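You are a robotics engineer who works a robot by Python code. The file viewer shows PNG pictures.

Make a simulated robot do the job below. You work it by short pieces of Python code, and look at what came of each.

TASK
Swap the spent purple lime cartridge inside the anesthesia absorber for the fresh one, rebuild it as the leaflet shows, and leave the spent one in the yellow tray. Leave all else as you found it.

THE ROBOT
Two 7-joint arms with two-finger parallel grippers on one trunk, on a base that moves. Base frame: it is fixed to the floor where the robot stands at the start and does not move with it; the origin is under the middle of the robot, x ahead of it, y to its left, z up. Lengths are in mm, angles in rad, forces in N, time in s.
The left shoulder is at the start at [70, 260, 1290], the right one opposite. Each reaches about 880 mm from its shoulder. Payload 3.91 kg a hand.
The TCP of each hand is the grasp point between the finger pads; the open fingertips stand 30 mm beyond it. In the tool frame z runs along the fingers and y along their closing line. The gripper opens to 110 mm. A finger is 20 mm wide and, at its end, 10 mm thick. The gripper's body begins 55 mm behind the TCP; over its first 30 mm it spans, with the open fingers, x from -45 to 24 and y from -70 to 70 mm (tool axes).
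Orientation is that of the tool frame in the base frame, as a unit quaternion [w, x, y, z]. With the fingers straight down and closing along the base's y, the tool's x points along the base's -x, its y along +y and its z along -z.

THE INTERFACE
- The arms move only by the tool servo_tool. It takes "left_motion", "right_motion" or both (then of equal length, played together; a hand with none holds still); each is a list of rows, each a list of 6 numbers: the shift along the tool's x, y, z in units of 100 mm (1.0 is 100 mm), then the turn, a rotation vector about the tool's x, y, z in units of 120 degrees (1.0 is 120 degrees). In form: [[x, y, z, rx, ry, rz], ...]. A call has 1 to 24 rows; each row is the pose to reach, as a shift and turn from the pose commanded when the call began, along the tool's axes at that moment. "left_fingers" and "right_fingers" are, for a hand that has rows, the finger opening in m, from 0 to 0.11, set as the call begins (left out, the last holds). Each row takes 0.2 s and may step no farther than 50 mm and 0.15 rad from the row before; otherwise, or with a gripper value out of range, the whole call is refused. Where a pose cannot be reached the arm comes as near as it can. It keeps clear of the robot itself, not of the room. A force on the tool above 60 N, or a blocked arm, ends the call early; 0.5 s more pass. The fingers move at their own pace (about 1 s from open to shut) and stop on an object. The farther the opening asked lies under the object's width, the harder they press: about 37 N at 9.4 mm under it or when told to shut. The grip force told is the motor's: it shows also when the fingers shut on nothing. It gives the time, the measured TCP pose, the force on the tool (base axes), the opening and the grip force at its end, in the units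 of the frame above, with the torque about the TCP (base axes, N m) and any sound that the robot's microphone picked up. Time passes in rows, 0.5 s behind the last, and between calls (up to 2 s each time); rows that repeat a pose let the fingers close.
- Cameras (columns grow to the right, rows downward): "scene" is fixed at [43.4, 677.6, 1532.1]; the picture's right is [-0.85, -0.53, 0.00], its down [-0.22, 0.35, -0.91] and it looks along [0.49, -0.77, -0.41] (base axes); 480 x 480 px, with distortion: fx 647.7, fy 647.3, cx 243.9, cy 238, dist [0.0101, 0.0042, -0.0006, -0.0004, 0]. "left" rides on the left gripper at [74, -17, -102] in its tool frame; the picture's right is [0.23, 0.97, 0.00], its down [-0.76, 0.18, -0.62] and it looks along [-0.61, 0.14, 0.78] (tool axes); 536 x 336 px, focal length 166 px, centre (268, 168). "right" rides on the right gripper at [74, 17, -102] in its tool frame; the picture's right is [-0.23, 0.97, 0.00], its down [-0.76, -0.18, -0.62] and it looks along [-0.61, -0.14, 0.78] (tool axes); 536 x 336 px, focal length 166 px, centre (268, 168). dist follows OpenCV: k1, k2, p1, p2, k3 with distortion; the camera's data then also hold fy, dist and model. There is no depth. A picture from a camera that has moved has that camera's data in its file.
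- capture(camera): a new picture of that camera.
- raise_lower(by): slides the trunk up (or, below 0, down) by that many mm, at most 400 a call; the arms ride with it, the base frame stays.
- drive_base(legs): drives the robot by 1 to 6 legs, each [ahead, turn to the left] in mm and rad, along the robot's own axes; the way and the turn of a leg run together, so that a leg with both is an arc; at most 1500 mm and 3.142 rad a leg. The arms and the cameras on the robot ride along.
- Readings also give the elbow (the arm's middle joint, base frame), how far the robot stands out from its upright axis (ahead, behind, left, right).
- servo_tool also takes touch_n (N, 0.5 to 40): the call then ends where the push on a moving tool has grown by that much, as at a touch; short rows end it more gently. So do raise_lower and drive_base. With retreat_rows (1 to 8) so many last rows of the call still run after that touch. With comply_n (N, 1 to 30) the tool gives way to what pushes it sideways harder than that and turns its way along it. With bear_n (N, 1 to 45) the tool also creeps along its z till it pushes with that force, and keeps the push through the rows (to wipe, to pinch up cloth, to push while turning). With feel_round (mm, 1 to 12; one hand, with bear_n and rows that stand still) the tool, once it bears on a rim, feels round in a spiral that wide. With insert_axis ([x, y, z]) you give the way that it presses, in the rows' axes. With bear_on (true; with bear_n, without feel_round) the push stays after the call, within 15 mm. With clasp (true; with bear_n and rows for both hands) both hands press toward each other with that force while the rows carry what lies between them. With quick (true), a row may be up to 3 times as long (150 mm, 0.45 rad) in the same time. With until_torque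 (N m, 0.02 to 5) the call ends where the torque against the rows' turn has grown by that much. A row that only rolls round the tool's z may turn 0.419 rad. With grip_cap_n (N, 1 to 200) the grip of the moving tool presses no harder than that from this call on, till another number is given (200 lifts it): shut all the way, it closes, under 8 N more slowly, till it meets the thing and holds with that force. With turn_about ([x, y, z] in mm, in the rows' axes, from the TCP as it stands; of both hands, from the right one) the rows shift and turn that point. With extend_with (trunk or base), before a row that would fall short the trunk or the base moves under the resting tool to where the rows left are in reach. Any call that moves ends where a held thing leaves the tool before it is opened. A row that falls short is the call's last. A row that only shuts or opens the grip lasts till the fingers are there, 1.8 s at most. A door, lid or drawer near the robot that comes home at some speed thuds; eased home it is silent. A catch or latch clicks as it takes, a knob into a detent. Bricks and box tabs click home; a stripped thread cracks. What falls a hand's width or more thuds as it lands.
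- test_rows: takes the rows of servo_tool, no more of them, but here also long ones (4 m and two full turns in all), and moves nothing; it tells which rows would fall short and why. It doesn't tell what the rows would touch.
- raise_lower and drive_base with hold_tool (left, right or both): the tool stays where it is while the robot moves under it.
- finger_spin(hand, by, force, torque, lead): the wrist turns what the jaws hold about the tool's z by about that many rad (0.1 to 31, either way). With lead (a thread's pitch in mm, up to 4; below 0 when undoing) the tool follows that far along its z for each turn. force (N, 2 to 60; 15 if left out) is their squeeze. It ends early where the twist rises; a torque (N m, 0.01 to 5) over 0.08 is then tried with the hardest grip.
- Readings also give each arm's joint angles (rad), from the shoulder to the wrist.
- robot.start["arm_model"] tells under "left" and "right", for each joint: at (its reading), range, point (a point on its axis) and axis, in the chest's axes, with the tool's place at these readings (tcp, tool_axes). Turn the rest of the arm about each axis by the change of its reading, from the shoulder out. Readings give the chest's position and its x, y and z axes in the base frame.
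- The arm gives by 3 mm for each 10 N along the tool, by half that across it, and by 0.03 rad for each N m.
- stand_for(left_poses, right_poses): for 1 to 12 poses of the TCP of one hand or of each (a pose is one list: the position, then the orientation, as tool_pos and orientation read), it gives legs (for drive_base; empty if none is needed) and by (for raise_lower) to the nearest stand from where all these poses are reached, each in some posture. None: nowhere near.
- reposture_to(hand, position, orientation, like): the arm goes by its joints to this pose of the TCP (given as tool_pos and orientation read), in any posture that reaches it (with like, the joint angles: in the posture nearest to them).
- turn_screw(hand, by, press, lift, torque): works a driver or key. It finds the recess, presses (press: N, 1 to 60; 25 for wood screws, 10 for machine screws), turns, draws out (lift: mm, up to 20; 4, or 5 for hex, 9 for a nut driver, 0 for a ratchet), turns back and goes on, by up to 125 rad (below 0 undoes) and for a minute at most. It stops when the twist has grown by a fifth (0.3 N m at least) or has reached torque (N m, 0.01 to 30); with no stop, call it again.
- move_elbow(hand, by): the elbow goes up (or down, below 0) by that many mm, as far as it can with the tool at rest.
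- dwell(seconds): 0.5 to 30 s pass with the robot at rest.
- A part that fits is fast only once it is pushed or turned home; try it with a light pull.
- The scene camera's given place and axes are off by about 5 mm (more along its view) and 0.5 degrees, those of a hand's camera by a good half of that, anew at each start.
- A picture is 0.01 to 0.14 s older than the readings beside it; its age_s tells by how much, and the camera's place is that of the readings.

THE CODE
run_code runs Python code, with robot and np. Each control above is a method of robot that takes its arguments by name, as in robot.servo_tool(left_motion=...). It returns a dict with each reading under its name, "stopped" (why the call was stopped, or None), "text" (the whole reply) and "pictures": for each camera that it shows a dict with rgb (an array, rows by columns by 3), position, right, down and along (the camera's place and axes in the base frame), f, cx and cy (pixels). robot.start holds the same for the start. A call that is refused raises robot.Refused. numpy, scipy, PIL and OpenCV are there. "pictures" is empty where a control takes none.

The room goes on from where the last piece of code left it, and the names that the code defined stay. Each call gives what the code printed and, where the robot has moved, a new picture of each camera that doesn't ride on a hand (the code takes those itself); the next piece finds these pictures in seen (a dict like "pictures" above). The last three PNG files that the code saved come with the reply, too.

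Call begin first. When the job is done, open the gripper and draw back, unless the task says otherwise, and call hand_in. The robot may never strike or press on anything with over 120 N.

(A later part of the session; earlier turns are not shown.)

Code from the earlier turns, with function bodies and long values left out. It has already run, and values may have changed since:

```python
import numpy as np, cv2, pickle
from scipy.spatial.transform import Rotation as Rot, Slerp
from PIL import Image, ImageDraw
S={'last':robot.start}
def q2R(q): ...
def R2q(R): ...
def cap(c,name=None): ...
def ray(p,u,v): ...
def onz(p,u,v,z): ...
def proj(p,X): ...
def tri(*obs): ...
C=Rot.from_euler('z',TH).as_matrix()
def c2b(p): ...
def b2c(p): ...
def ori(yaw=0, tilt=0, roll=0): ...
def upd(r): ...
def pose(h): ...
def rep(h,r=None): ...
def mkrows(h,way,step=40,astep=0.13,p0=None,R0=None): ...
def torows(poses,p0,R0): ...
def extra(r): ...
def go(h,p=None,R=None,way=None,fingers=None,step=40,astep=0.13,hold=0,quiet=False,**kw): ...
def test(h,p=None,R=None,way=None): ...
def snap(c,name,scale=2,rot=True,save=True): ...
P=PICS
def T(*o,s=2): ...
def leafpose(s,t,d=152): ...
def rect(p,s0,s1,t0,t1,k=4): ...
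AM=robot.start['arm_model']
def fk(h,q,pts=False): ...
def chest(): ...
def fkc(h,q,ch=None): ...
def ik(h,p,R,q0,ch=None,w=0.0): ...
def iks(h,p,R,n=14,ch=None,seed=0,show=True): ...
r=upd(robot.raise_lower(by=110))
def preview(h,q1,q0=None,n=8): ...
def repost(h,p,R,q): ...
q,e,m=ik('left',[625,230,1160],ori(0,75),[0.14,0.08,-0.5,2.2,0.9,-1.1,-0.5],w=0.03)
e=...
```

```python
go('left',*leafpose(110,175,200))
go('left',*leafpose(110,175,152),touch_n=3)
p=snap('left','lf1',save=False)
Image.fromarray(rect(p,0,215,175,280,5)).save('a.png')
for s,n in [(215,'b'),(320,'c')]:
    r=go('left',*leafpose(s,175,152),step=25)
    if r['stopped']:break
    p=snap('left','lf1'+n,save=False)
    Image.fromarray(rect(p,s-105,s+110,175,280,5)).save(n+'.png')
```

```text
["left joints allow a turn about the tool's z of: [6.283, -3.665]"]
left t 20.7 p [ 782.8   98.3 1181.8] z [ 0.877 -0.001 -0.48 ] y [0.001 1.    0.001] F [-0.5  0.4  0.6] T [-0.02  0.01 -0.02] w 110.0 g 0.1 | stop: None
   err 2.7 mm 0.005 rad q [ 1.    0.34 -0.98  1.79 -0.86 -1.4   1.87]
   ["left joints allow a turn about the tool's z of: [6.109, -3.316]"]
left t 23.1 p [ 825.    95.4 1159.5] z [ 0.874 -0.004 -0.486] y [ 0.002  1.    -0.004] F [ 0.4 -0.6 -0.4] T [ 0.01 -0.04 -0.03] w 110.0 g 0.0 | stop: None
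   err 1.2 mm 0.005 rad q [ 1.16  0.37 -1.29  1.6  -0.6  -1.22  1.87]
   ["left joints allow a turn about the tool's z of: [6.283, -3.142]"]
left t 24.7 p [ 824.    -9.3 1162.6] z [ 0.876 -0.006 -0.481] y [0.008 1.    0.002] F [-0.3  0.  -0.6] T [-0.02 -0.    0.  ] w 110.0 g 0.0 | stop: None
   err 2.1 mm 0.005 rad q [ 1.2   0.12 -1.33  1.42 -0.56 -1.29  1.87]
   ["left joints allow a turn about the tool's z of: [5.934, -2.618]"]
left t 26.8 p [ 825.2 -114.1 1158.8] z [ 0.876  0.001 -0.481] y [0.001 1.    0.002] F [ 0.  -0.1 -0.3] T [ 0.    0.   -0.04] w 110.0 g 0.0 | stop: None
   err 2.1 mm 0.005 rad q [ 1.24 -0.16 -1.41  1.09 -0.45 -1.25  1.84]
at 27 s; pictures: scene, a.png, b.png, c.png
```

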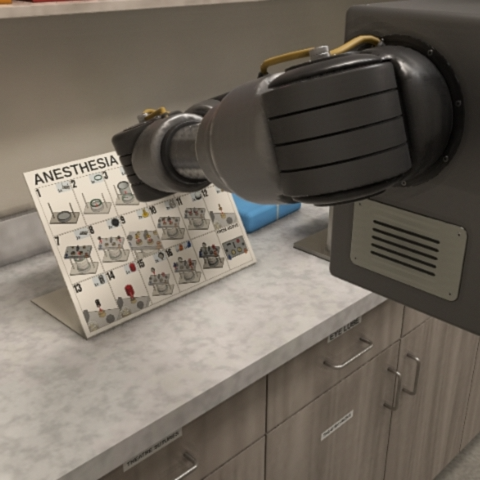

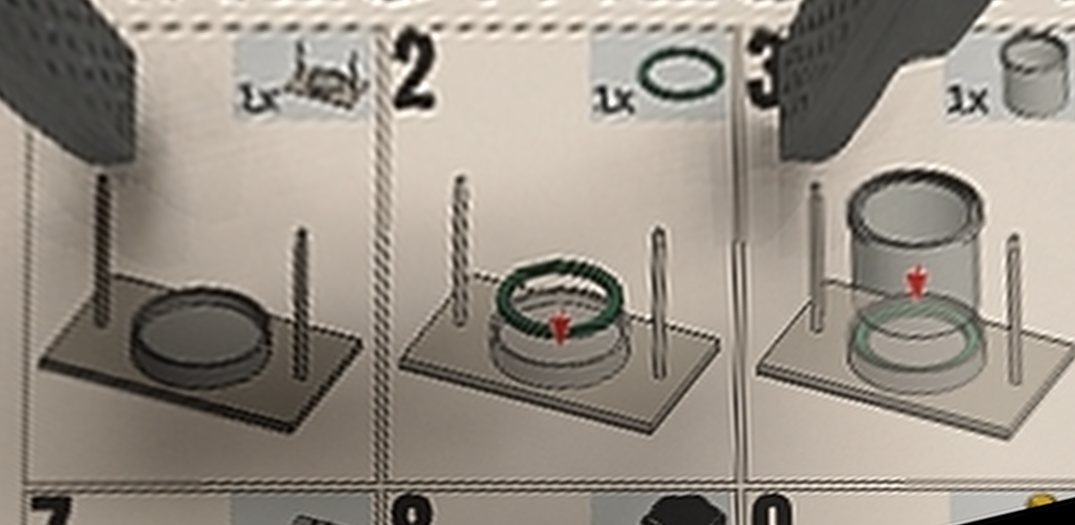

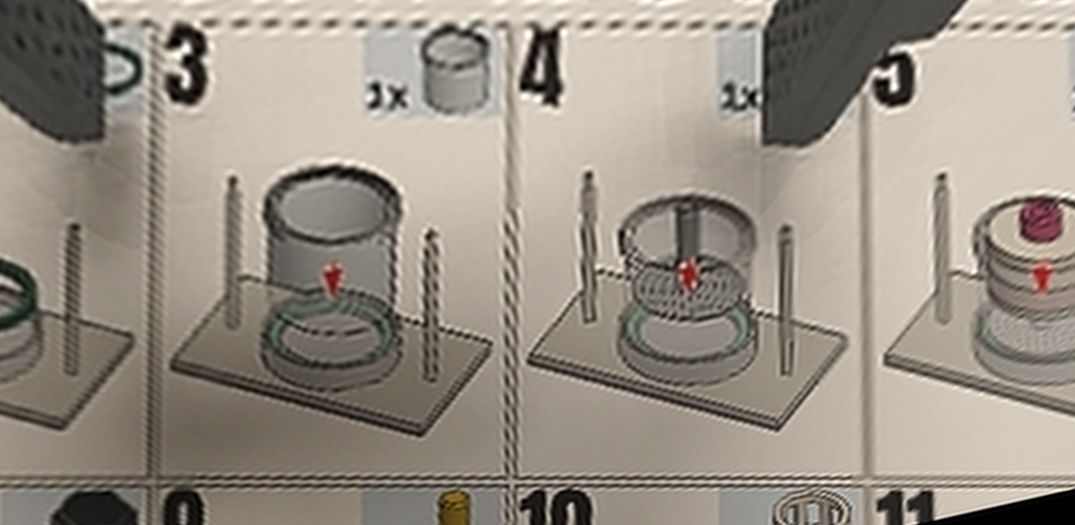

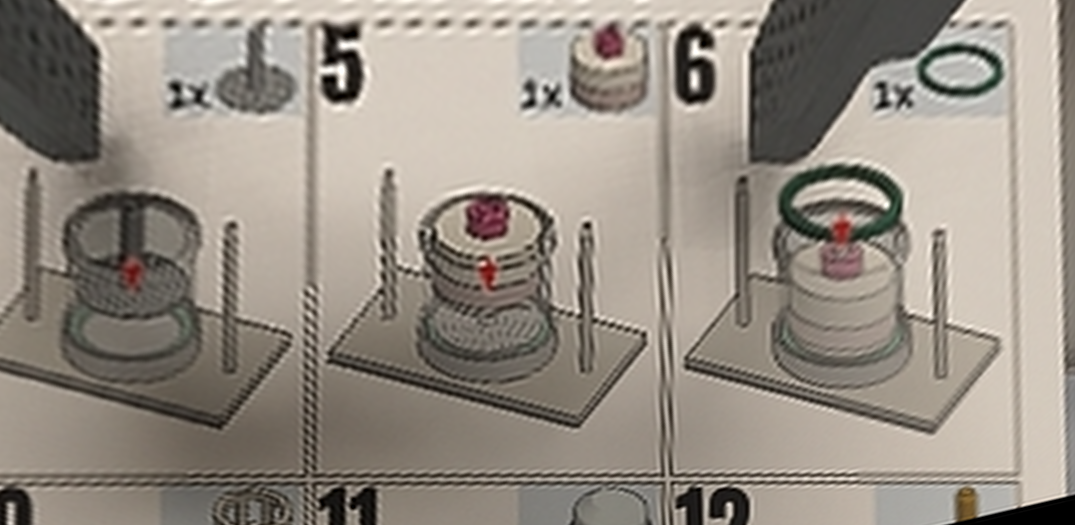

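```python
for s,n in [(320,'c'),(215,'b'),(110,'a')]:
    r=go('left',*leafpose(s,95,152),step=25,quiet=True)
    if r['stopped']:break
    p=snap('left','lf2'+n,save=False)
    Image.fromarray(rect(p,s-105,s+110,88,193,5)).save(n+'.png')
```

```text
at 31 s; pictures: scene, c.png, b.png, a.png
```

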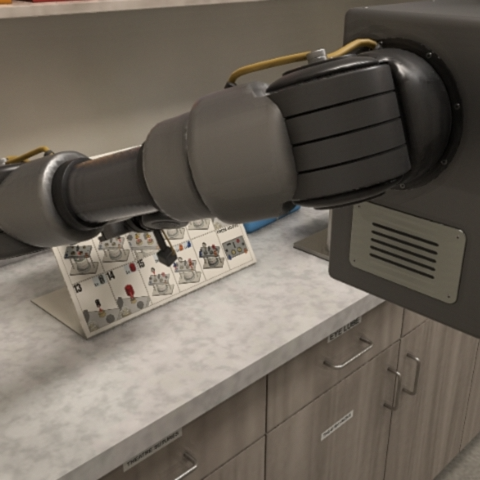

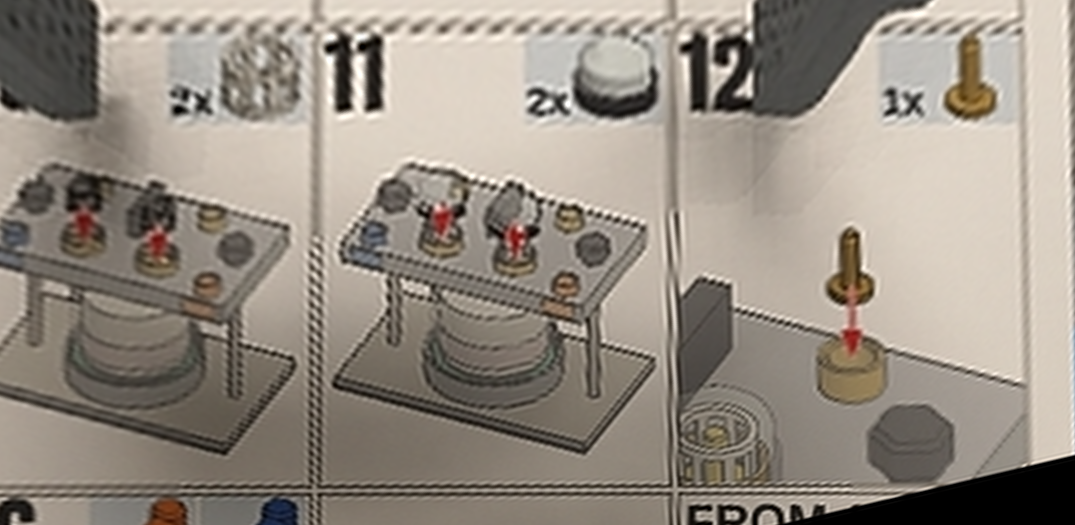

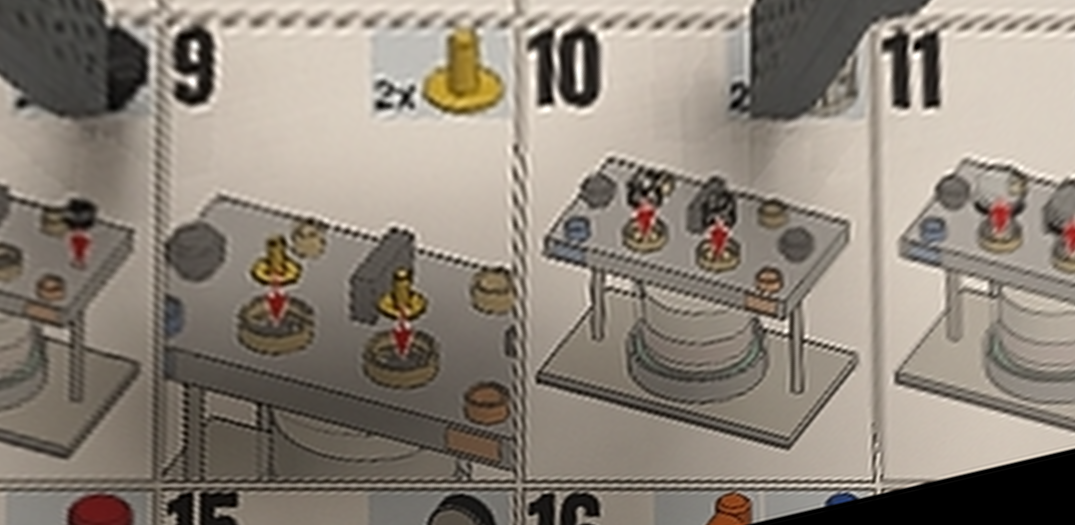

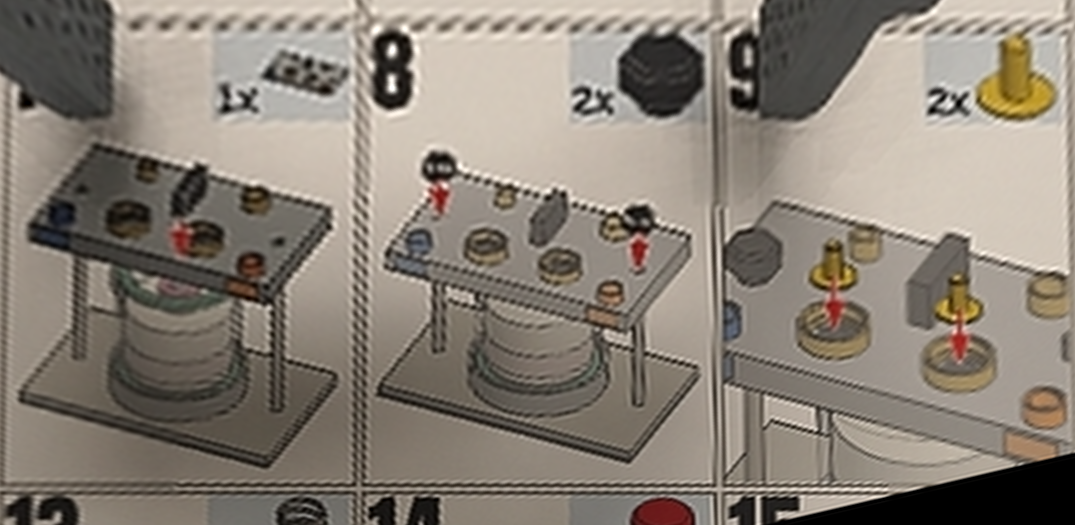

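```python
print(leafpose(110,8,152))
for s,n in [(110,'a'),(215,'b'),(325,'c')]:
    r=go('left',*leafpose(s,8,152),step=25,quiet=True)
    if r['stopped']:break
    print(b2c(r['left_elbow']))
    p=snap('left','lf3'+n,save=False)
    Image.fromarray(rect(p,s-105,s+110,0,105,5)).save(n+'.png')
```

```text
(array([ 744.545,   96.309, 1014.214]), array([[-0.482,  0.004,  0.876],
       [ 0.001,  1.   , -0.004],
       [-0.876, -0.001, -0.482]]))
[ 535.037  357.582 1272.4  ]
[ 532.577  271.587 1228.3  ]
[ 510.995  163.288 1220.4  ]
at 35 s; pictures: scene, a.png, b.png, c.png
```

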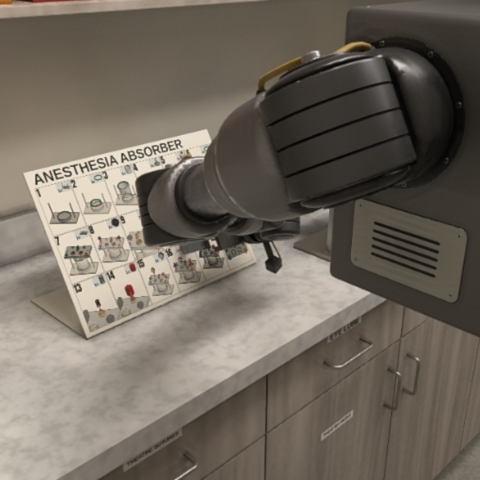

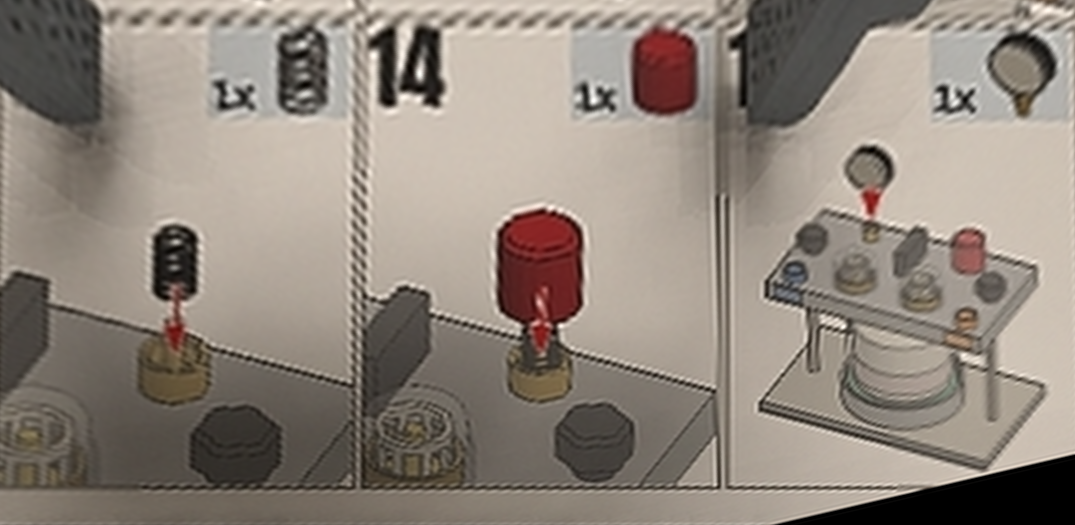

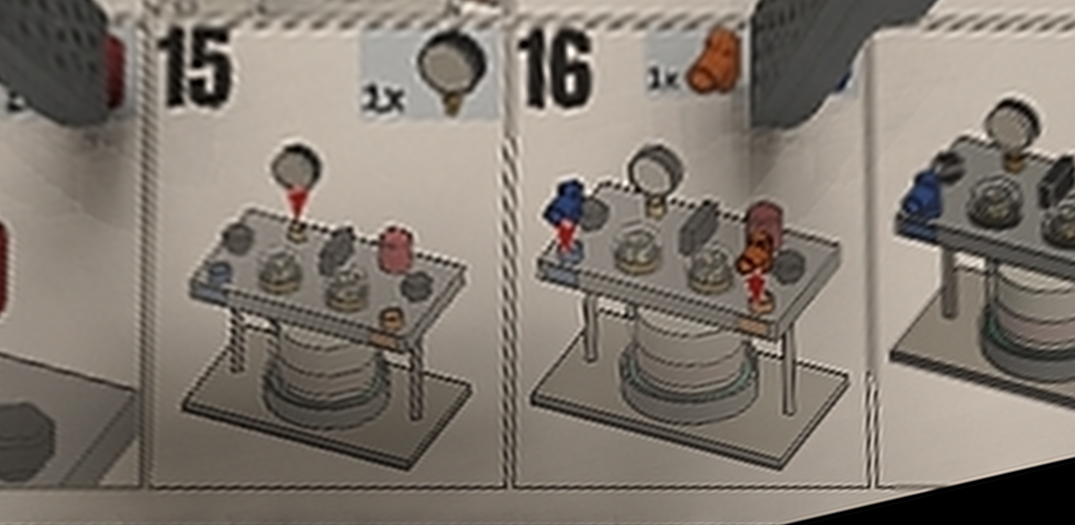

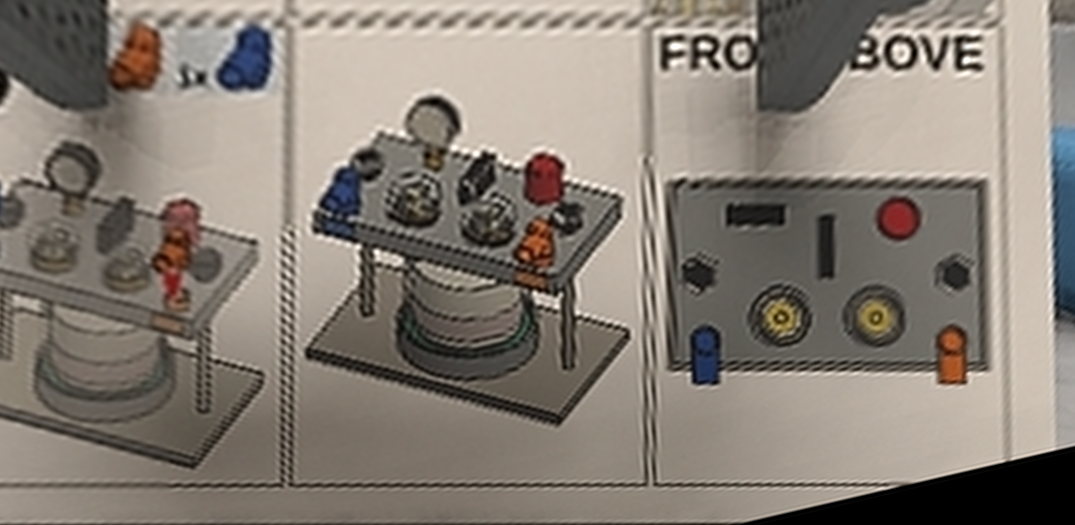

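```python
go('left',way=[([680,-60,1100],None),([680,200,1150],ori(0,50)),([720,380,1150],ori(10,45))])
snap('left','l2');
go('left',[780,460,1120],ori(0,35))
snap('left','l3');
print(b2c(S['last']['left_elbow']))
```

```text
["left joints allow a turn about the tool's z of: [3.316, -3.665]"]
left t 39.5 p [ 721.6  382.3 1150.2] z [ 0.696  0.117 -0.708] y [-0.17   0.985 -0.004] F [-0.1  0.1  0.4] T [ 0.01 -0.06  0.  ] w 110.0 g 0.0 | stop: None
   err 2.8 mm 0.006 rad q [ 0.44  0.04  0.26  2.    0.11 -1.65 -0.22]
   ["left joints allow a turn about the tool's z of: [3.491, -4.712]"]
left t 41.3 p [ 780.   460.8 1118.7] z [ 0.577  0.003 -0.817] y [-0.003  1.     0.001] F [-0.4 -0.4  0.3] T [ 0.03  0.01 -0.03] w 110.0 g 0.0 | stop: None
   err 1.5 mm 0.006 rad q [ 0.69  0.05  0.55  1.56  0.04 -1.65 -0.58]
[ 450.835  296.348 1125.7  ]
at 41 s; pictures: scene, l2.png, l3.png
```

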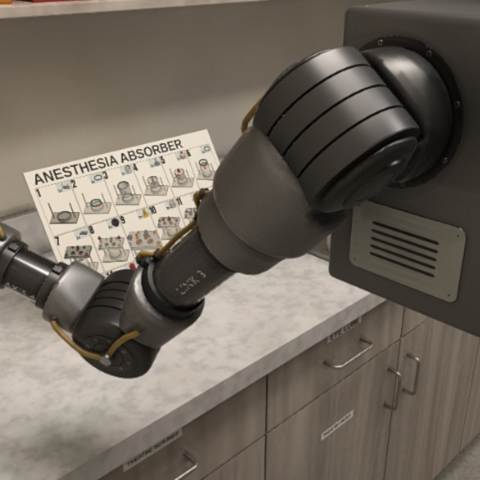

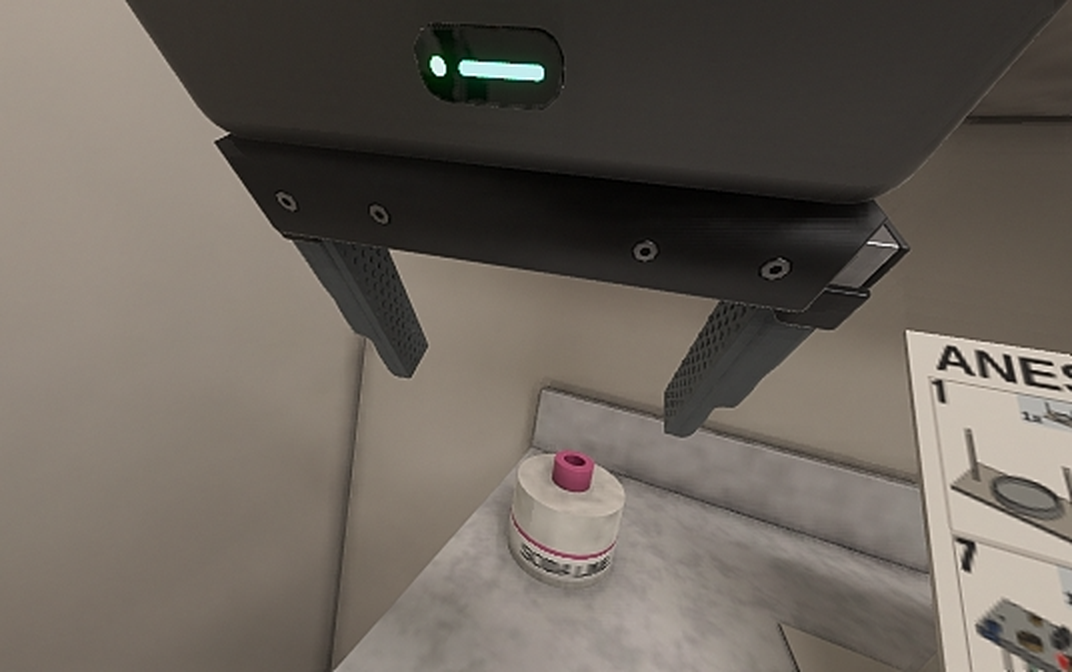

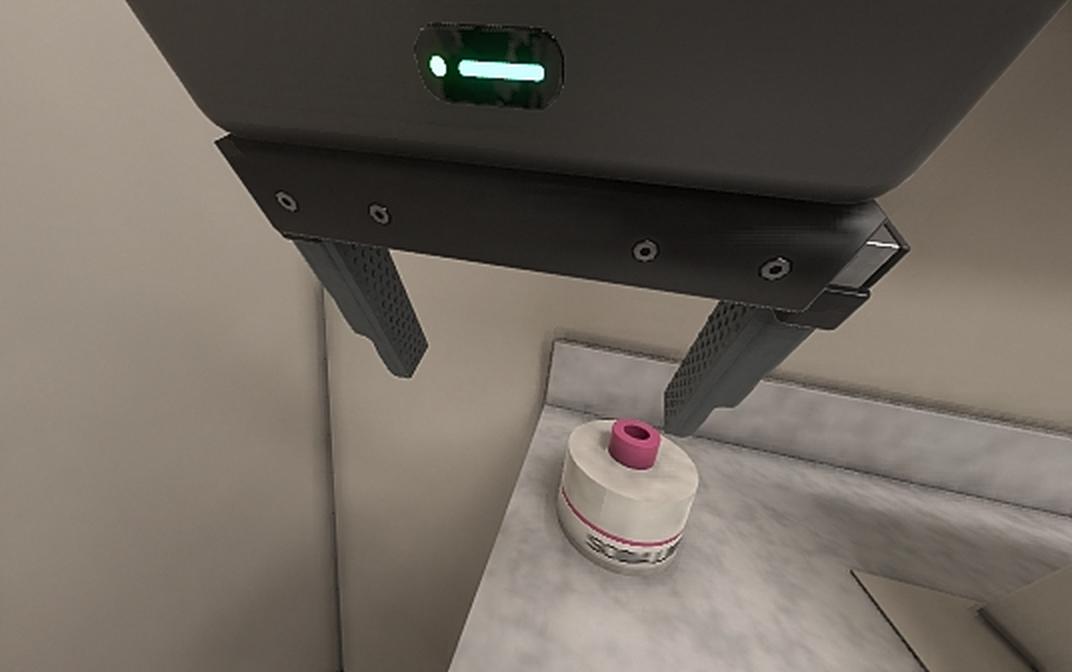

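```python
def projs(p,X):
    d=np.atleast_2d(X)-p['position'];z=d@p['along']
    x=d@p['right']/z;y=d@p['down']/z
    if 'dist' in p:
        k1,k2,p1,p2,k3=p['dist'];r2=x*x+y*y;g=1+k1*r2+k2*r2*r2
        x,y=x*g+2*p1*x*y+p2*(r2+2*x*x),y*g+p1*(r2+2*y*y)+2*p2*x*y
    return np.c_[p['cx']+p['f']*x,p['cy']+p.get('fy',p['f'])*y]
def circ(c,r,n=48):
    t=np.linspace(0,2*np.pi,n+1);return np.array(c,float)+r*np.c_[np.cos(t),np.sin(t),0*t]
def zoom(name,box=None,k=6,lines=(),center=None,half=45,grid=True,gain=1.0,gamma=1.0):
    p=P[name]
    if center is not None:
        u,v=projs(p,center)[0];box=(int(u-half),int(v-half),int(u+half),int(v+half))
    a=p['rgb']
    if gain!=1 or gamma!=1: a=np.clip(255*(a/255.*gain)**gamma,0,255).astype('u1')
    im=Image.fromarray(a).crop(box);im=im.resize((im.width*k,im.height*k),Image.BICUBIC);d=ImageDraw.Draw(im)
    if grid:
        for u in range((box[0]//10+1)*10,box[2],10):
            d.line([((u-box[0])*k,0),((u-box[0])*k,6)],fill='yellow');d.text(((u-box[0])*k-8,7),str(u),fill='yellow')
        for v in range((box[1]//10+1)*10,box[3],10):
            d.line([(0,(v-box[1])*k),(6,(v-box[1])*k)],fill='yellow');d.text((8,(v-box[1])*k-5),str(v),fill='yellow')
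    for L in lines:
        uv=(projs(p,L)-np.array(box[:2]))*k
        if len(uv)==1: x,y=uv[0];d.line([(x-4,y),(x+4,y)],fill='cyan');d.line([(x,y-4),(x,y+4)],fill='cyan')
        else: d.line([tuple(x) for x in uv],fill='cyan',width=1)
    return im
def sheet(ims,fn,cols=None):
    cols=cols or len(ims);w=max(i.width for i in ims);h=max(i.height for i in ims);rows=(len(ims)+cols-1)//cols
    o=Image.new('RGB',(w*cols,h*rows))
    for i,im in enumerate(ims):o.paste(im,(w*(i%cols),h*(i//cols)))
    o.save(fn)
x=T(('l2',574,460),('l3',636,433),('l1',358,358),('lf0',166,542));print(x)
FC=x[0]
print('counter back-left corner',T(('l2',533,447),('l3',545,403)), 'splash top',T(('l2',541,389),('l3',554,341),('lf0',277,456)))
print('wall corner',T(('l2',360,400),('l3',326,300)))
L=[circ(FC,16),circ(FC-[0,0,22],16),circ(FC-[0,0,22],50),circ([FC[0],FC[1],915],50)]
sheet([zoom(n,center=FC-[0,0,40],lines=L,half=50,k=5) for n in ['l2','l3']],'a.png')
```

```text
(array([ 920.196,  386.576, 1012.982]), [0.4, 0.8, 2.0, 1.3])
counter back-left corner (array([1123.311,  485.142,  913.525]), [0.6, 0.6]) splash top (array([1107.879,  484.55 , 1019.688]), [0.2, 0.2, 0.1])
wall corner (array([ 576.296,  341.142, 1183.167]), [17.4, 17.4])
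at 41 s; pictures: a.png
```

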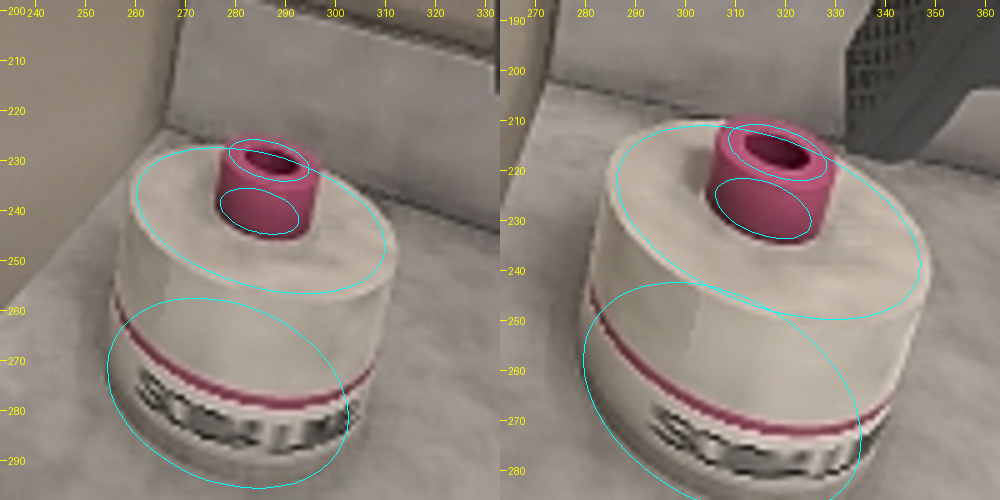

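```python
cp,cR=chest();print(cp)
for dz in [0,-100,-160]:
  for tl_ in [20,30]:
    q,e,m=ik('left',[909,386,1020],ori(0,tl_),S['last']['left_joint angles'],(cp+[0,0,dz],cR),0.03);print(dz,tl_,q.round(2),round(e,3),round(m,2),fkc('left',q,(cp+[0,0,dz],cR))[2][3])
for dz in [-100,-160]:
  for tl_ in [0,10,20]:
    q,e,m=ik('left',[909,386,1020],ori(0,tl_),S['last']['left_joint angles'],(cp+[60,0,dz],cR),0.03);print('fw',dz,tl_,q.round(2),round(e,3),round(m,2))
# shelf edge
print(onz(P['r1'],0,240/2,1400),onz(P['r1'],1040/2,122/2,1400))
def ona(p,u,v,a):
    o,d=ray(p,u,v);return o+d*(a-o[0])/d[0]
print('shelf back',ona(P['r1'],20/2,285/2,1128),ona(P['r2'],20/2,275/2,1128),ona(P['S0'],20/2,36/2,1128),ona(P['l2'],1000/2,120/2,1128))
for a in [800,850,900,950]:print(a,ona(P['r1'],20/2,252/2,a),ona(P['r2'],20/2,232/2,a),ona(P['S0'],20/2,36/2,a))
```

```text
[ 120.021   -0.553 1401.3  ]
0 20 [ 1.18  0.17  0.15  0.2   0.   -1.03 -0.23] 0.038 0.17 [ 546.24   328.116 1286.76 ]
0 30 [ 0.98  0.25 -0.01  0.57 -0.43 -1.    0.26] 0.0 0.54 [ 512.269  352.202 1221.755]
-100 20 [ 1.17  0.23  0.07  0.53 -0.48 -1.35  0.25] 0.0 0.49 [ 541.942  348.64  1187.606]
-100 30 [ 1.07  0.31 -0.03  0.73 -0.79 -1.18  0.61] 0.0 0.67 [ 522.442  372.568 1154.977]
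-160 20 [ 1.27  0.25  0.08  0.52 -0.66 -1.43  0.41] 0.0 0.49 [ 549.311  355.873 1161.552]
-160 30 [ 1.13  0.28  0.1   0.78 -0.86 -1.35  0.61] 0.0 0.6 [ 532.977  365.782 1115.607]
fw -100 0 [ 1.23  0.23  0.14  0.43 -0.52 -1.69  0.27] 0.0 0.32
fw -100 10 [ 1.14  0.25  0.23  0.62 -0.98 -1.64  0.65] 0.001 0.37
fw -100 20 [ 0.95  0.17  0.35  1.02 -0.77 -1.66  0.39] 0.0 0.35
fw -160 0 [ 1.34  0.24  0.19  0.39 -0.7  -1.78  0.42] 0.0 0.23
fw -160 10 [ 1.11  0.18 -0.06  0.91  0.52 -1.88 -0.6 ] 0.001 0.13
fw -160 20 [ 0.98  0.15  0.08  1.16  0.32 -1.81 -0.47] 0.0 0.2
[ 587.892 -115.965 1400.   ] [  594.416 -1044.53   1400.   ]
shelf back [1128.     458.225 1439.442] [1128.      57.003 1435.518] [1128.      62.855 1409.049] [1128.      27.433 1439.348]
800 [ 800.      95.397 1433.785] [ 800.    -171.964 1432.274] [ 800.     224.031 1441.698]
850 [ 850.     147.032 1443.862] [ 850.    -140.238 1442.529] [ 850.     199.461 1436.721]
900 [ 900.     198.667 1453.939] [ 900.    -108.512 1452.783] [ 900.     174.892 1431.744]
950 [ 950.     250.301 1464.016] [ 950.     -76.785 1463.038] [ 950.     150.322 1426.767]
at 41 s; pictures: none, as the robot has not moved
```

```python
go('left',[800,386,1180],ori(0,30),fingers=70,quiet=True)
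r=upd(robot.raise_lower(by=-80))
go('left',[880,386,1075],ori(0,28))
snap('left','l4')
x=FC
L=[circ(FC,20),circ(FC,10),circ(FC-[0,0,24],20),circ(FC-[0,0,24],53)]
zoom('l4',center=FC-[0,0,20],lines=L,half=70,k=6).save('a.png')
```

```text
left t 44.0 p [ 794.6  392.3 1170.3] z [ 0.505 -0.003 -0.863] y [ 0.001  1.    -0.003] F [0.4 0.7 0.1] T [ 0.03  0.02 -0.01] w 69.9 g 0.0 | stop: None
   err 12.8 mm 0.007 rad q [ 0.81  0.26 -0.14  1.48  1.06 -1.9  -0.97]
   ["left joints allow a turn about the tool's z of: [5.411, -5.76]"]
left t 47.2 p [ 882.4  386.5 1074.5] z [ 0.468  0.005 -0.884] y [-0.004  1.     0.003] F [-0.   0.2  0.4] T [-0.    0.02 -0.01] w 69.9 g 0.0 | stop: None
   err 2.5 mm 0.005 rad q [ 1.05  0.05  0.17  0.96  0.86 -1.5  -1.02]
at 47 s; pictures: scene, l4.png, a.png
```

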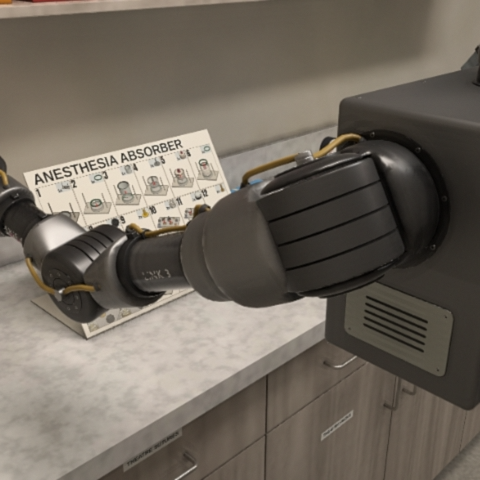

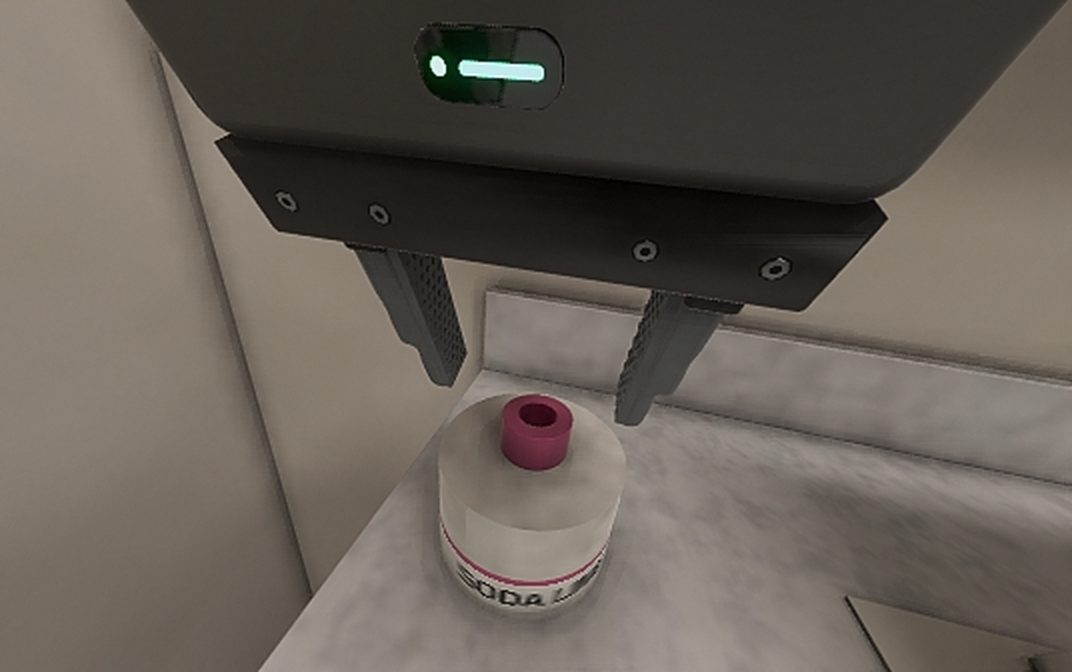

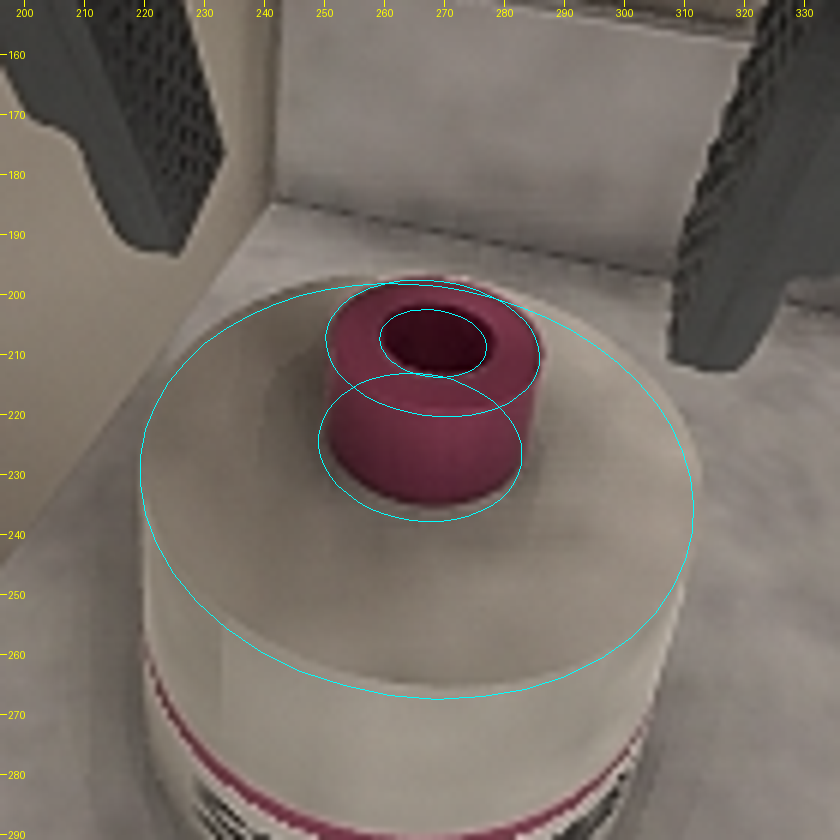

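```python
go('left',[905,385.7,1045],ori(0,28),quiet=True)
go('left',[912,385.7,1025],ori(0,28),touch_n=3,step=10)
def grip(h,w,cap=None,n=1,quiet=False):
    a={h+'_motion':[[0,0,0,0,0,0]]*n,h+'_fingers':w/1000}
    if cap: a['grip_cap_n']=cap
    r=upd(robot.servo_tool(**a))
    if not quiet: rep(h,r);print('  ',extra(r))
    return r
grip('left',0)
snap('left','l5')
```

```text
["left joints allow a turn about the tool's z of: [5.411, -5.585]"]
left t 49.8 p [ 913.4  384.  1023.6] z [ 0.472 -0.001 -0.881] y [-0.     1.    -0.002] F [ 0.1 -0.6  0.8] T [ 0.01 -0.01  0.01] w 69.9 g 0.1 | stop: None
   err 2.6 mm 0.004 rad q [ 1.12  0.02  0.39  0.68  0.62 -1.21 -0.92]
left t 51.0 p [ 913.5  384.1 1023.2] z [ 0.473 -0.001 -0.881] y [-0.002  1.    -0.002] F [-0.8  0.1 -0.6] T [ 0.06 -0.04 -0.01] w 39.6 g 36.7 | stop: None
   ["left joints allow a turn about the tool's z of: [5.411, -5.585]"]
at 51 s; pictures: scene, l5.png
```

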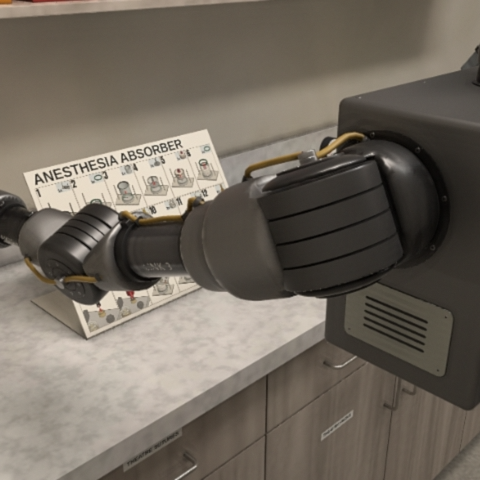

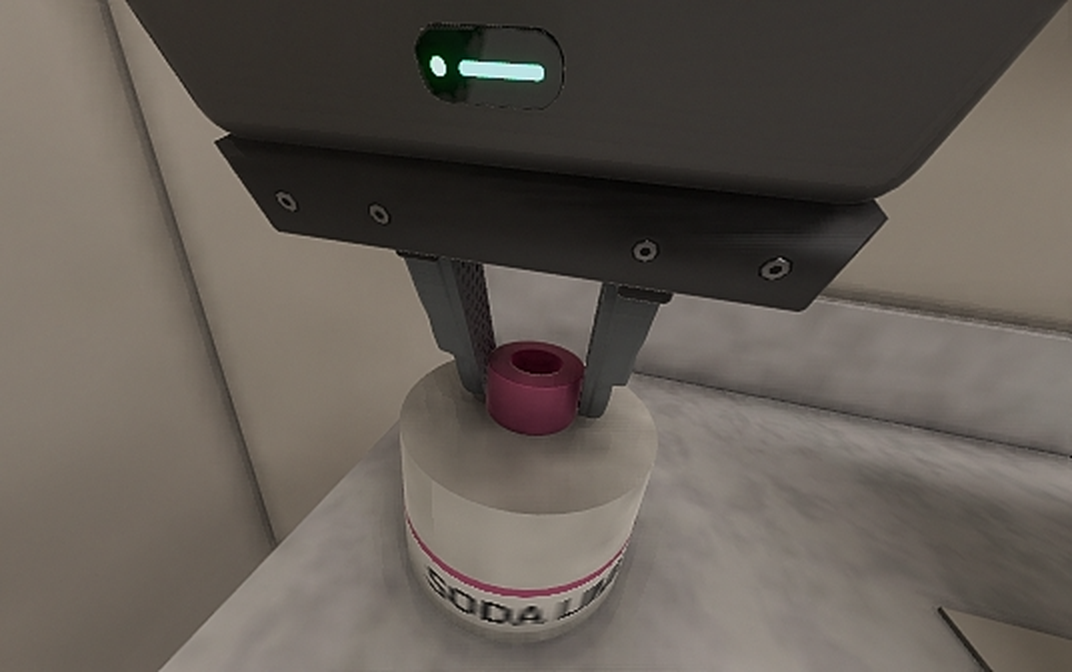

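```python
go('left',[912,385,1060],ori(0,28),step=15,hold=2)
go('left',way=[([860,385,1100],None),([720,340,1120],None)],step=25,hold=1)
snap('left','l6')
test('right',[350,-650,1250],ori(-110,25))
```

```text
["left joints allow a turn about the tool's z of: [5.411, -5.76]"]
left t 52.9 p [ 912.2  387.3 1062.1] z [ 0.463 -0.004 -0.886] y [ 0.005  1.    -0.001] F [-0.2  0.9 -5.8] T [-0.02  0.04  0.02] w 39.6 g 36.7 | stop: None
   err 3.1 mm 0.009 rad q [ 1.15  0.04  0.31  0.72  0.69 -1.31 -0.94]
   ["left hand out of reach, approached as far as the arm can: row 9 (row 9: the arm would meet the robot's body; short by 6.0 mm and 0.0 rad)", "left joints allow a turn about the tool's z of: [0.0, -6.109]"]
left t 57.8 p [ 724.   338.5 1120.1] z [ 0.463 -0.004 -0.886] y [ 0.005  1.    -0.001] F [ 0.5  0.7 -7. ] T [-0.01  0.02 -0.06] w 39.6 g 37.1 | stop: None
   err 4.3 mm 0.000 rad q [ 1.93 -0.41  2.01  1.84  1.13 -0.23 -2.97]
right hand would fall short: row 2, 3, 4, 5 (row 2: joint 2, 7 at its end (1 is at the shoulder); short by 10.0 mm and 0.122 rad; another posture of the arm reaches the last pose; with extend_with the robot looks for a place from which the rows are in reach)
at 58 s; pictures: scene, l6.png
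```

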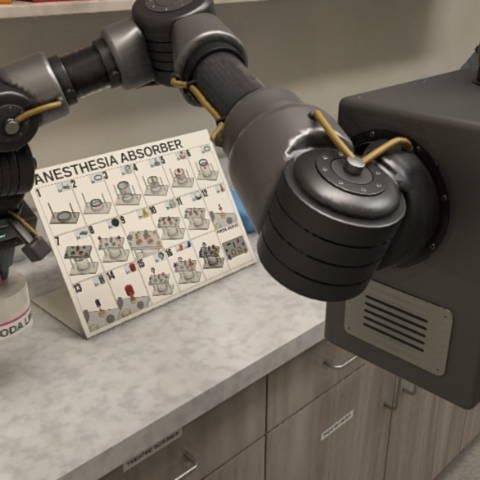

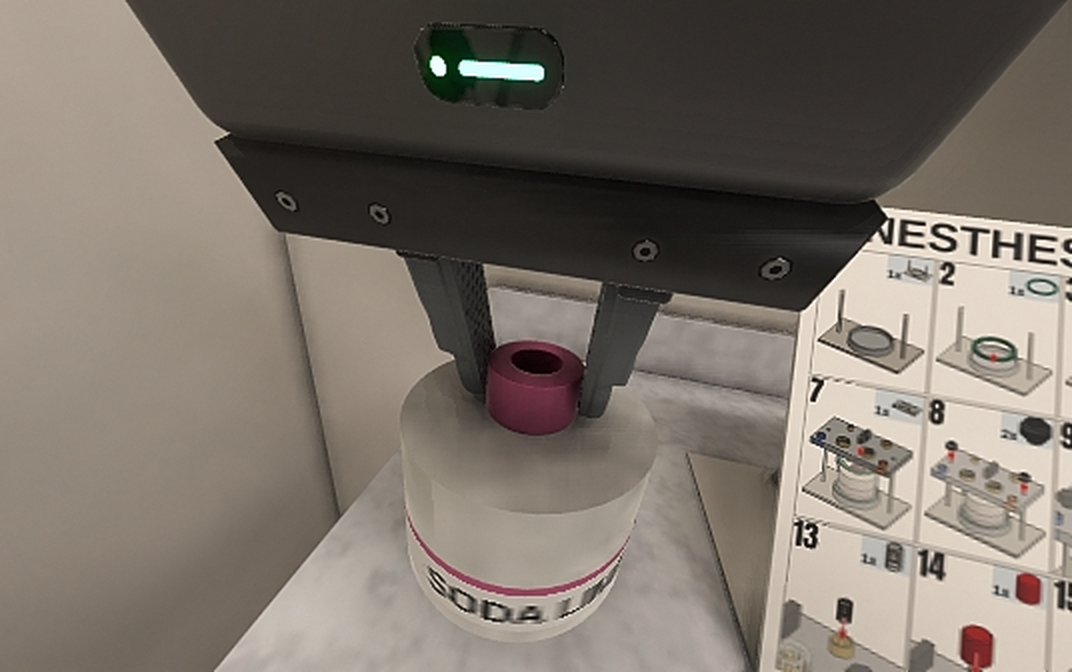

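```python
for n,o in dict(blue=[('r1',477,478),('r2',335,548)],red=[('r1',595,408),('r2',490,435)],nutL=[('r1',476,463),('r2',343,520),('S0',667,342)],nutR=[('r1',644,423),('r2',538,447)],gauge=[('r1',506,416),('r2',386,462),('S0',661,297)],
   headFL=[('r1',458,538),('r2',306,627)],baseFR=[('r1',709,591),('r2',611,617),('R0',388,277)],tray=[('r1',720,410),('r2',624,420)],h3=[('r1',780,441),('r2',674,445),('R0',238,392)],h2=[('r1',733,455),('r2',633,463),('R0',300,390)]).items():
    print(n,T(*o))
chs=(np.array([160,-480,1400.]),np.eye(3))
for h,p in [('left',[690,-375,1110]),('right',[690,-605,1110]),('right',[690,-490,1030]),('right',[690,-490,1200]),('right',[880,-1000,1030])]:
    print(h,p);iks(h,p,ori(0,0),ch=chs,n=12)
```

```text
blue (array([ 613.008, -386.052, 1125.88 ]), [1.3, 1.3])
red (array([ 721.953, -552.715, 1121.395]), [0.2, 0.2])
nutL (array([ 675.518, -380.614, 1106.747]), [0.4, 0.9, 1.0])
nutR (array([ 664.982, -597.2  , 1115.085]), [0.3, 0.3])
gauge (array([ 720.681, -426.776, 1135.361]), [2.8, 3.1, 0.3])
headFL (array([ 591.272, -358.767, 1082.559]), [0.3, 0.3])
baseFR (array([ 586.053, -623.392,  925.744]), [2.3, 1.5, 2.6])
tray (array([ 888.849, -879.673,  968.478]), [2.6, 2.6])
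h3 (array([ 802.272, -937.123,  924.519]), [5.1, 0.7, 5.6])
h2 (array([ 786.605, -820.775,  935.051]), [3.8, 2.1, 5.8])
left [690, -375, 1110]
right [690, -605, 1110]
right [690, -490, 1030]
[ 1.81 -0.22 -2.51  1.43 -0.6   0.35 -2.99] margin 0.01 elbow [ 590. -638. 1462.]
right [690, -490, 1200]
[ 2.14 -0.13 -2.32  1.56 -0.74  0.57 -2.99] margin 0.01 elbow [ 554. -668. 1583.]
right [880, -1000, 1030]
at 58 s; pictures: none, as the robot has not moved
```

```python
PRE={}
for h in AM:
    m=AM[h];ax=np.array(m['axis']);ax/=np.linalg.norm(ax,axis=1)[:,None]
    K=np.array([[[0,-a[2],a[1]],[a[2],0,-a[0]],[-a[1],a[0],0]] for a in ax])
    PRE[h]=(ax,K,K@K,np.array(m['point']),np.array(m['at']),np.array(m['tcp']),np.array(m['tool_axes']).T,np.array(m['range']))
I3=np.eye(3)
def fkj(h,q):
    ax,K,K2,pt,at,tcp,TA,rg=PRE[h];R=I3;t=np.zeros(3);Pp=np.zeros((7,3));A=np.zeros((7,3))
    for i in range(7):
        Pp[i]=R@pt[i]+t;A[i]=R@ax[i];d=q[i]-at[i]
        Ri=I3+np.sin(d)*K[i]+(1-np.cos(d))*K2[i];t=t+R@(pt[i]-Ri@pt[i]);R=R@Ri
    return R@tcp+t,R@TA,Pp,A
def ik2(h,p,R,q,ch,it=60,free=True):
    cp,cR=ch;pl=cR.T@(np.array(p)-cp);Rl=cR.T@R;rg=PRE[h][7];q=np.array(q,float)
    lo,hi=rg[:,0].copy(),rg[:,1].copy()
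    if free: lo[6],hi[6]=-99,99
    for k in range(it):
        a,B,Pp,A=fkj(h,q)
        e=np.r_[(pl-a)/200,Rot.from_matrix(Rl@B.T).as_rotvec()]
        if e@e<1e-7:break
        J=np.r_[np.cross(A,a-Pp).T/200,A.T]
        dq=J.T@np.linalg.solve(J@J.T+0.003*np.eye(6),e);n=np.abs(dq).max()
        q=np.clip(q+dq*min(1,0.5/n),lo,hi)
    if free:q[6]=(q[6]+np.pi)%(2*np.pi)-np.pi
    return q,np.linalg.norm(e),np.min(np.minimum(q-lo,hi-q)[:6]),cp+cR@Pp[3]
def fam(h,p,R,ch=None,n=60,top=8):
    ch=ch or chest();rs=np.random.RandomState(1);rg=PRE[h][7];out=[]
    for i in range(n):
        o=ik2(h,p,R,rs.uniform(rg[:,0],rg[:,1]),ch)
        if o[1]<0.003: out.append(o)
    out.sort(key=lambda o:-o[2]);sel=[]
    for o in out:
        if not any(np.abs(o[0][:6]-s[0][:6]).max()<0.45 for s in sel): sel.append(o)
    for q,e,m,el in sel[:top]:print('   ',q.round(2),'m %.2f'%m,'elb',el.round(0))
    return sel
for h,p in [('left',[675,-380,1120]),('right',[675,-600,1120]),('right',[675,-490,1050]),('right',[675,-490,1200]),('right',[850,-900,1030])]:
    print(h,p);fam(h,p,ori(0,0),ch=chs)
```

```text
left [675, -380, 1120]
    [ 1.99  0.08 -2.35  1.75 -0.78  0.29 -3.09] m 0.22 elb [ 585. -212. 1534.]
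    [ 1.61  0.24 -1.68  1.65 -1.47  0.03  2.98] m 0.00 elb [ 604. -158. 1411.]
right [675, -600, 1120]
    [ 1.98  0.14 -2.34  1.78 -0.81  0.27 -3.13] m 0.23 elb [ 585. -769. 1531.]
    [ 1.61  0.3  -1.68  1.69 -1.47  0.02  2.96] m 0.00 elb [ 600. -821. 1411.]
right [675, -490, 1050]
    [ 1.86 -0.21 -2.47  1.52 -0.62  0.32 -2.96] m 0.10 elb [ 588. -644. 1483.]
    [ 1.44  0.   -1.66  1.35 -1.45 -0.11  2.92] m 0.02 elb [ 605. -710. 1348.]
right [675, -490, 1200]
    [ 2.07 -0.06 -2.15  1.6  -0.95  0.48 -3.04] m 0.34 elb [ 568. -690. 1564.]
    [ 1.8   0.02 -1.7   1.49 -1.47  0.24  3.05] m 0.00 elb [ 600. -715. 1482.]
    [ 2.28 -0.25 -2.57  1.66 -0.35  0.6  -2.78] m 0.00 elb [ 522. -631. 1617.]
right [850, -900, 1030]
    [ 1.11  0.14  0.11  0.42  0.8  -1.52 -0.98] m 0.38 elb [ 579. -797. 1263.]
    [ 1.1   0.31  0.12  0.41 -0.8  -1.52  0.47] m 0.38 elb [ 563. -859. 1263.]
at 58 s; pictures: none, as the robot has not moved
```

```python
p,R=pose('left')
go('left',[715,345,1045],ori(0,28),step=20)
go('left',[715,345,1015],ori(0,28),touch_n=5,step=5)
```

```text
["left joints allow a turn about the tool's z of: [0.0, -6.109]"]
left t 59.7 p [ 715.7  347.3 1043.1] z [ 0.468  0.004 -0.883] y [-0.002  1.     0.004] F [ 1.   0.3 -6.4] T [-0.04  0.06  0.  ] w 39.4 g 36.0 | stop: None
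   err 3.0 mm 0.004 rad q [ 1.8  -0.39  2.07  1.84  1.03 -0.38 -2.97]
   ["left joints allow a turn about the tool's z of: [0.0, -6.109]", "stopped in row 6 (left hand): the force on the tool changed by as much as was asked; the commanded pose now lies on the row's line, as far along as the tool got"]
left t 61.4 p [ 715.6  345.5 1022.9] z [ 0.473 -0.001 -0.881] y [-0.002  1.    -0.002] F [ 1.1  0.4 -5.5] T [0.06 0.05 0.05] w 39.4 g 36.3 | stop: stopped in row 6 (left hand): the force on the tool changed by as much as was asked; the commanded pose now lies on the row's line, as far along as the tool got
   err 7.9 mm 0.005 rad q [ 1.76 -0.39  2.08  1.82  1.02 -0.42 -2.96]
at 61 s; pictures: scene
```

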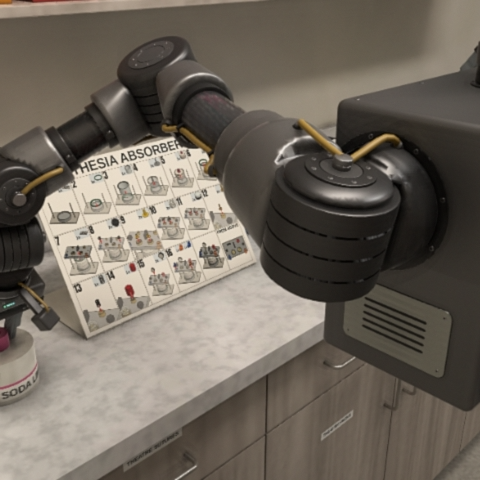

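```python
def rel(h,d,**kw):
    p,R=pose(h);return go(h,p+np.array(d,float),R,**kw)
rel('left',[0,0,-2],hold=2)
grip('left',75)
rel('left',[-15,0,60],step=20,quiet=True)
rel('left',[0,0,110],quiet=True)
snap('left','l7')
s=fam('left',[640,300,1200],ori(180,0))
s=fam('left',[724,345,1030],ori(180,0))
s=fam('left',[640,-100,1030],ori(180,0))
```

```text
["left joints allow a turn about the tool's z of: [0.0, -6.109]"]
left t 62.1 p [ 716.1  344.9 1023.8] z [ 0.474  0.001 -0.881] y [-0.001  1.     0.   ] F [ 0.3  0.4 -2.5] T [ 0.2  -0.07 -0.01] w 39.4 g 36.4 | stop: None
   err 3.0 mm 0.003 rad q [ 1.76 -0.39  2.08  1.82  1.02 -0.43 -2.95]
left t 62.9 p [ 715.1  344.8 1022.9] z [ 0.474  0.001 -0.881] y [-0.001  1.     0.   ] F [ 0.3  0.5 -0.8] T [ 0.   -0.01 -0.01] w 75.3 g 0.0 | stop: None
   ["left joints allow a turn about the tool's z of: [0.0, -6.109]"]
left t 64.2 p [ 705.7  345.  1069.8] z [ 0.469 -0.003 -0.883] y [-0.004  1.    -0.005] F [-0.2 -0.1 -0.2] T [-0.02  0.01  0.03] w 75.3 g 0.1 | stop: None
   err 14.3 mm 0.008 rad q [ 1.83 -0.4   2.01  1.9   1.13 -0.36 -3.02]
left t 65.5 p [ 708.9  346.9 1094.5] z [ 0.469  0.003 -0.883] y [-0.013  1.    -0.003] F [-0.8  0.7  0.8] T [-0.02  0.05 -0.03] w 75.3 g 0.0 | stop: None
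   err 85.4 mm 0.009 rad q [ 1.87 -0.41  1.98  1.89  1.15 -0.31 -3.01]
    [-0.83  2.57  0.84  1.82 -1.15  0.51 -0.44] m 0.00 elb [ 449.  445. 1524.]
    [ 2.43  0.47 -2.57  1.85 -0.88  0.58 -0.36] m 0.00 elb [ 437.  413. 1562.]
    [ 2.43 -0.27  2.57  1.86  0.69  0.61  0.13] m 0.00 elb [ 450.  175. 1582.]
    [ 2.11  0.66 -1.94  1.78 -1.47  0.41 -0.51] m 0.00 elb [ 468.  468. 1471.]
    [ 1.74  0.59 -2.02  1.32 -1.26  0.22 -0.84] m 0.21 elb [ 518.  446. 1359.]
    [ 1.89 -0.18  2.36  1.41  0.88  0.42  0.32] m 0.20 elb [ 555.  212. 1414.]
    [ 1.65 -0.29  1.83  1.29  1.36  0.14  0.57] m 0.10 elb [ 561.  180. 1340.]
    [ 1.95  0.45 -2.57  1.43 -0.79  0.45 -0.59] m 0.00 elb [ 523.  409. 1424.]
    [ 1.73 -0.33 -2.    1.1  -1.2   0.35 -0.1 ] m 0.07 elb [ 535.  107. 1361.]
at 65 s; pictures: scene, l7.png
```

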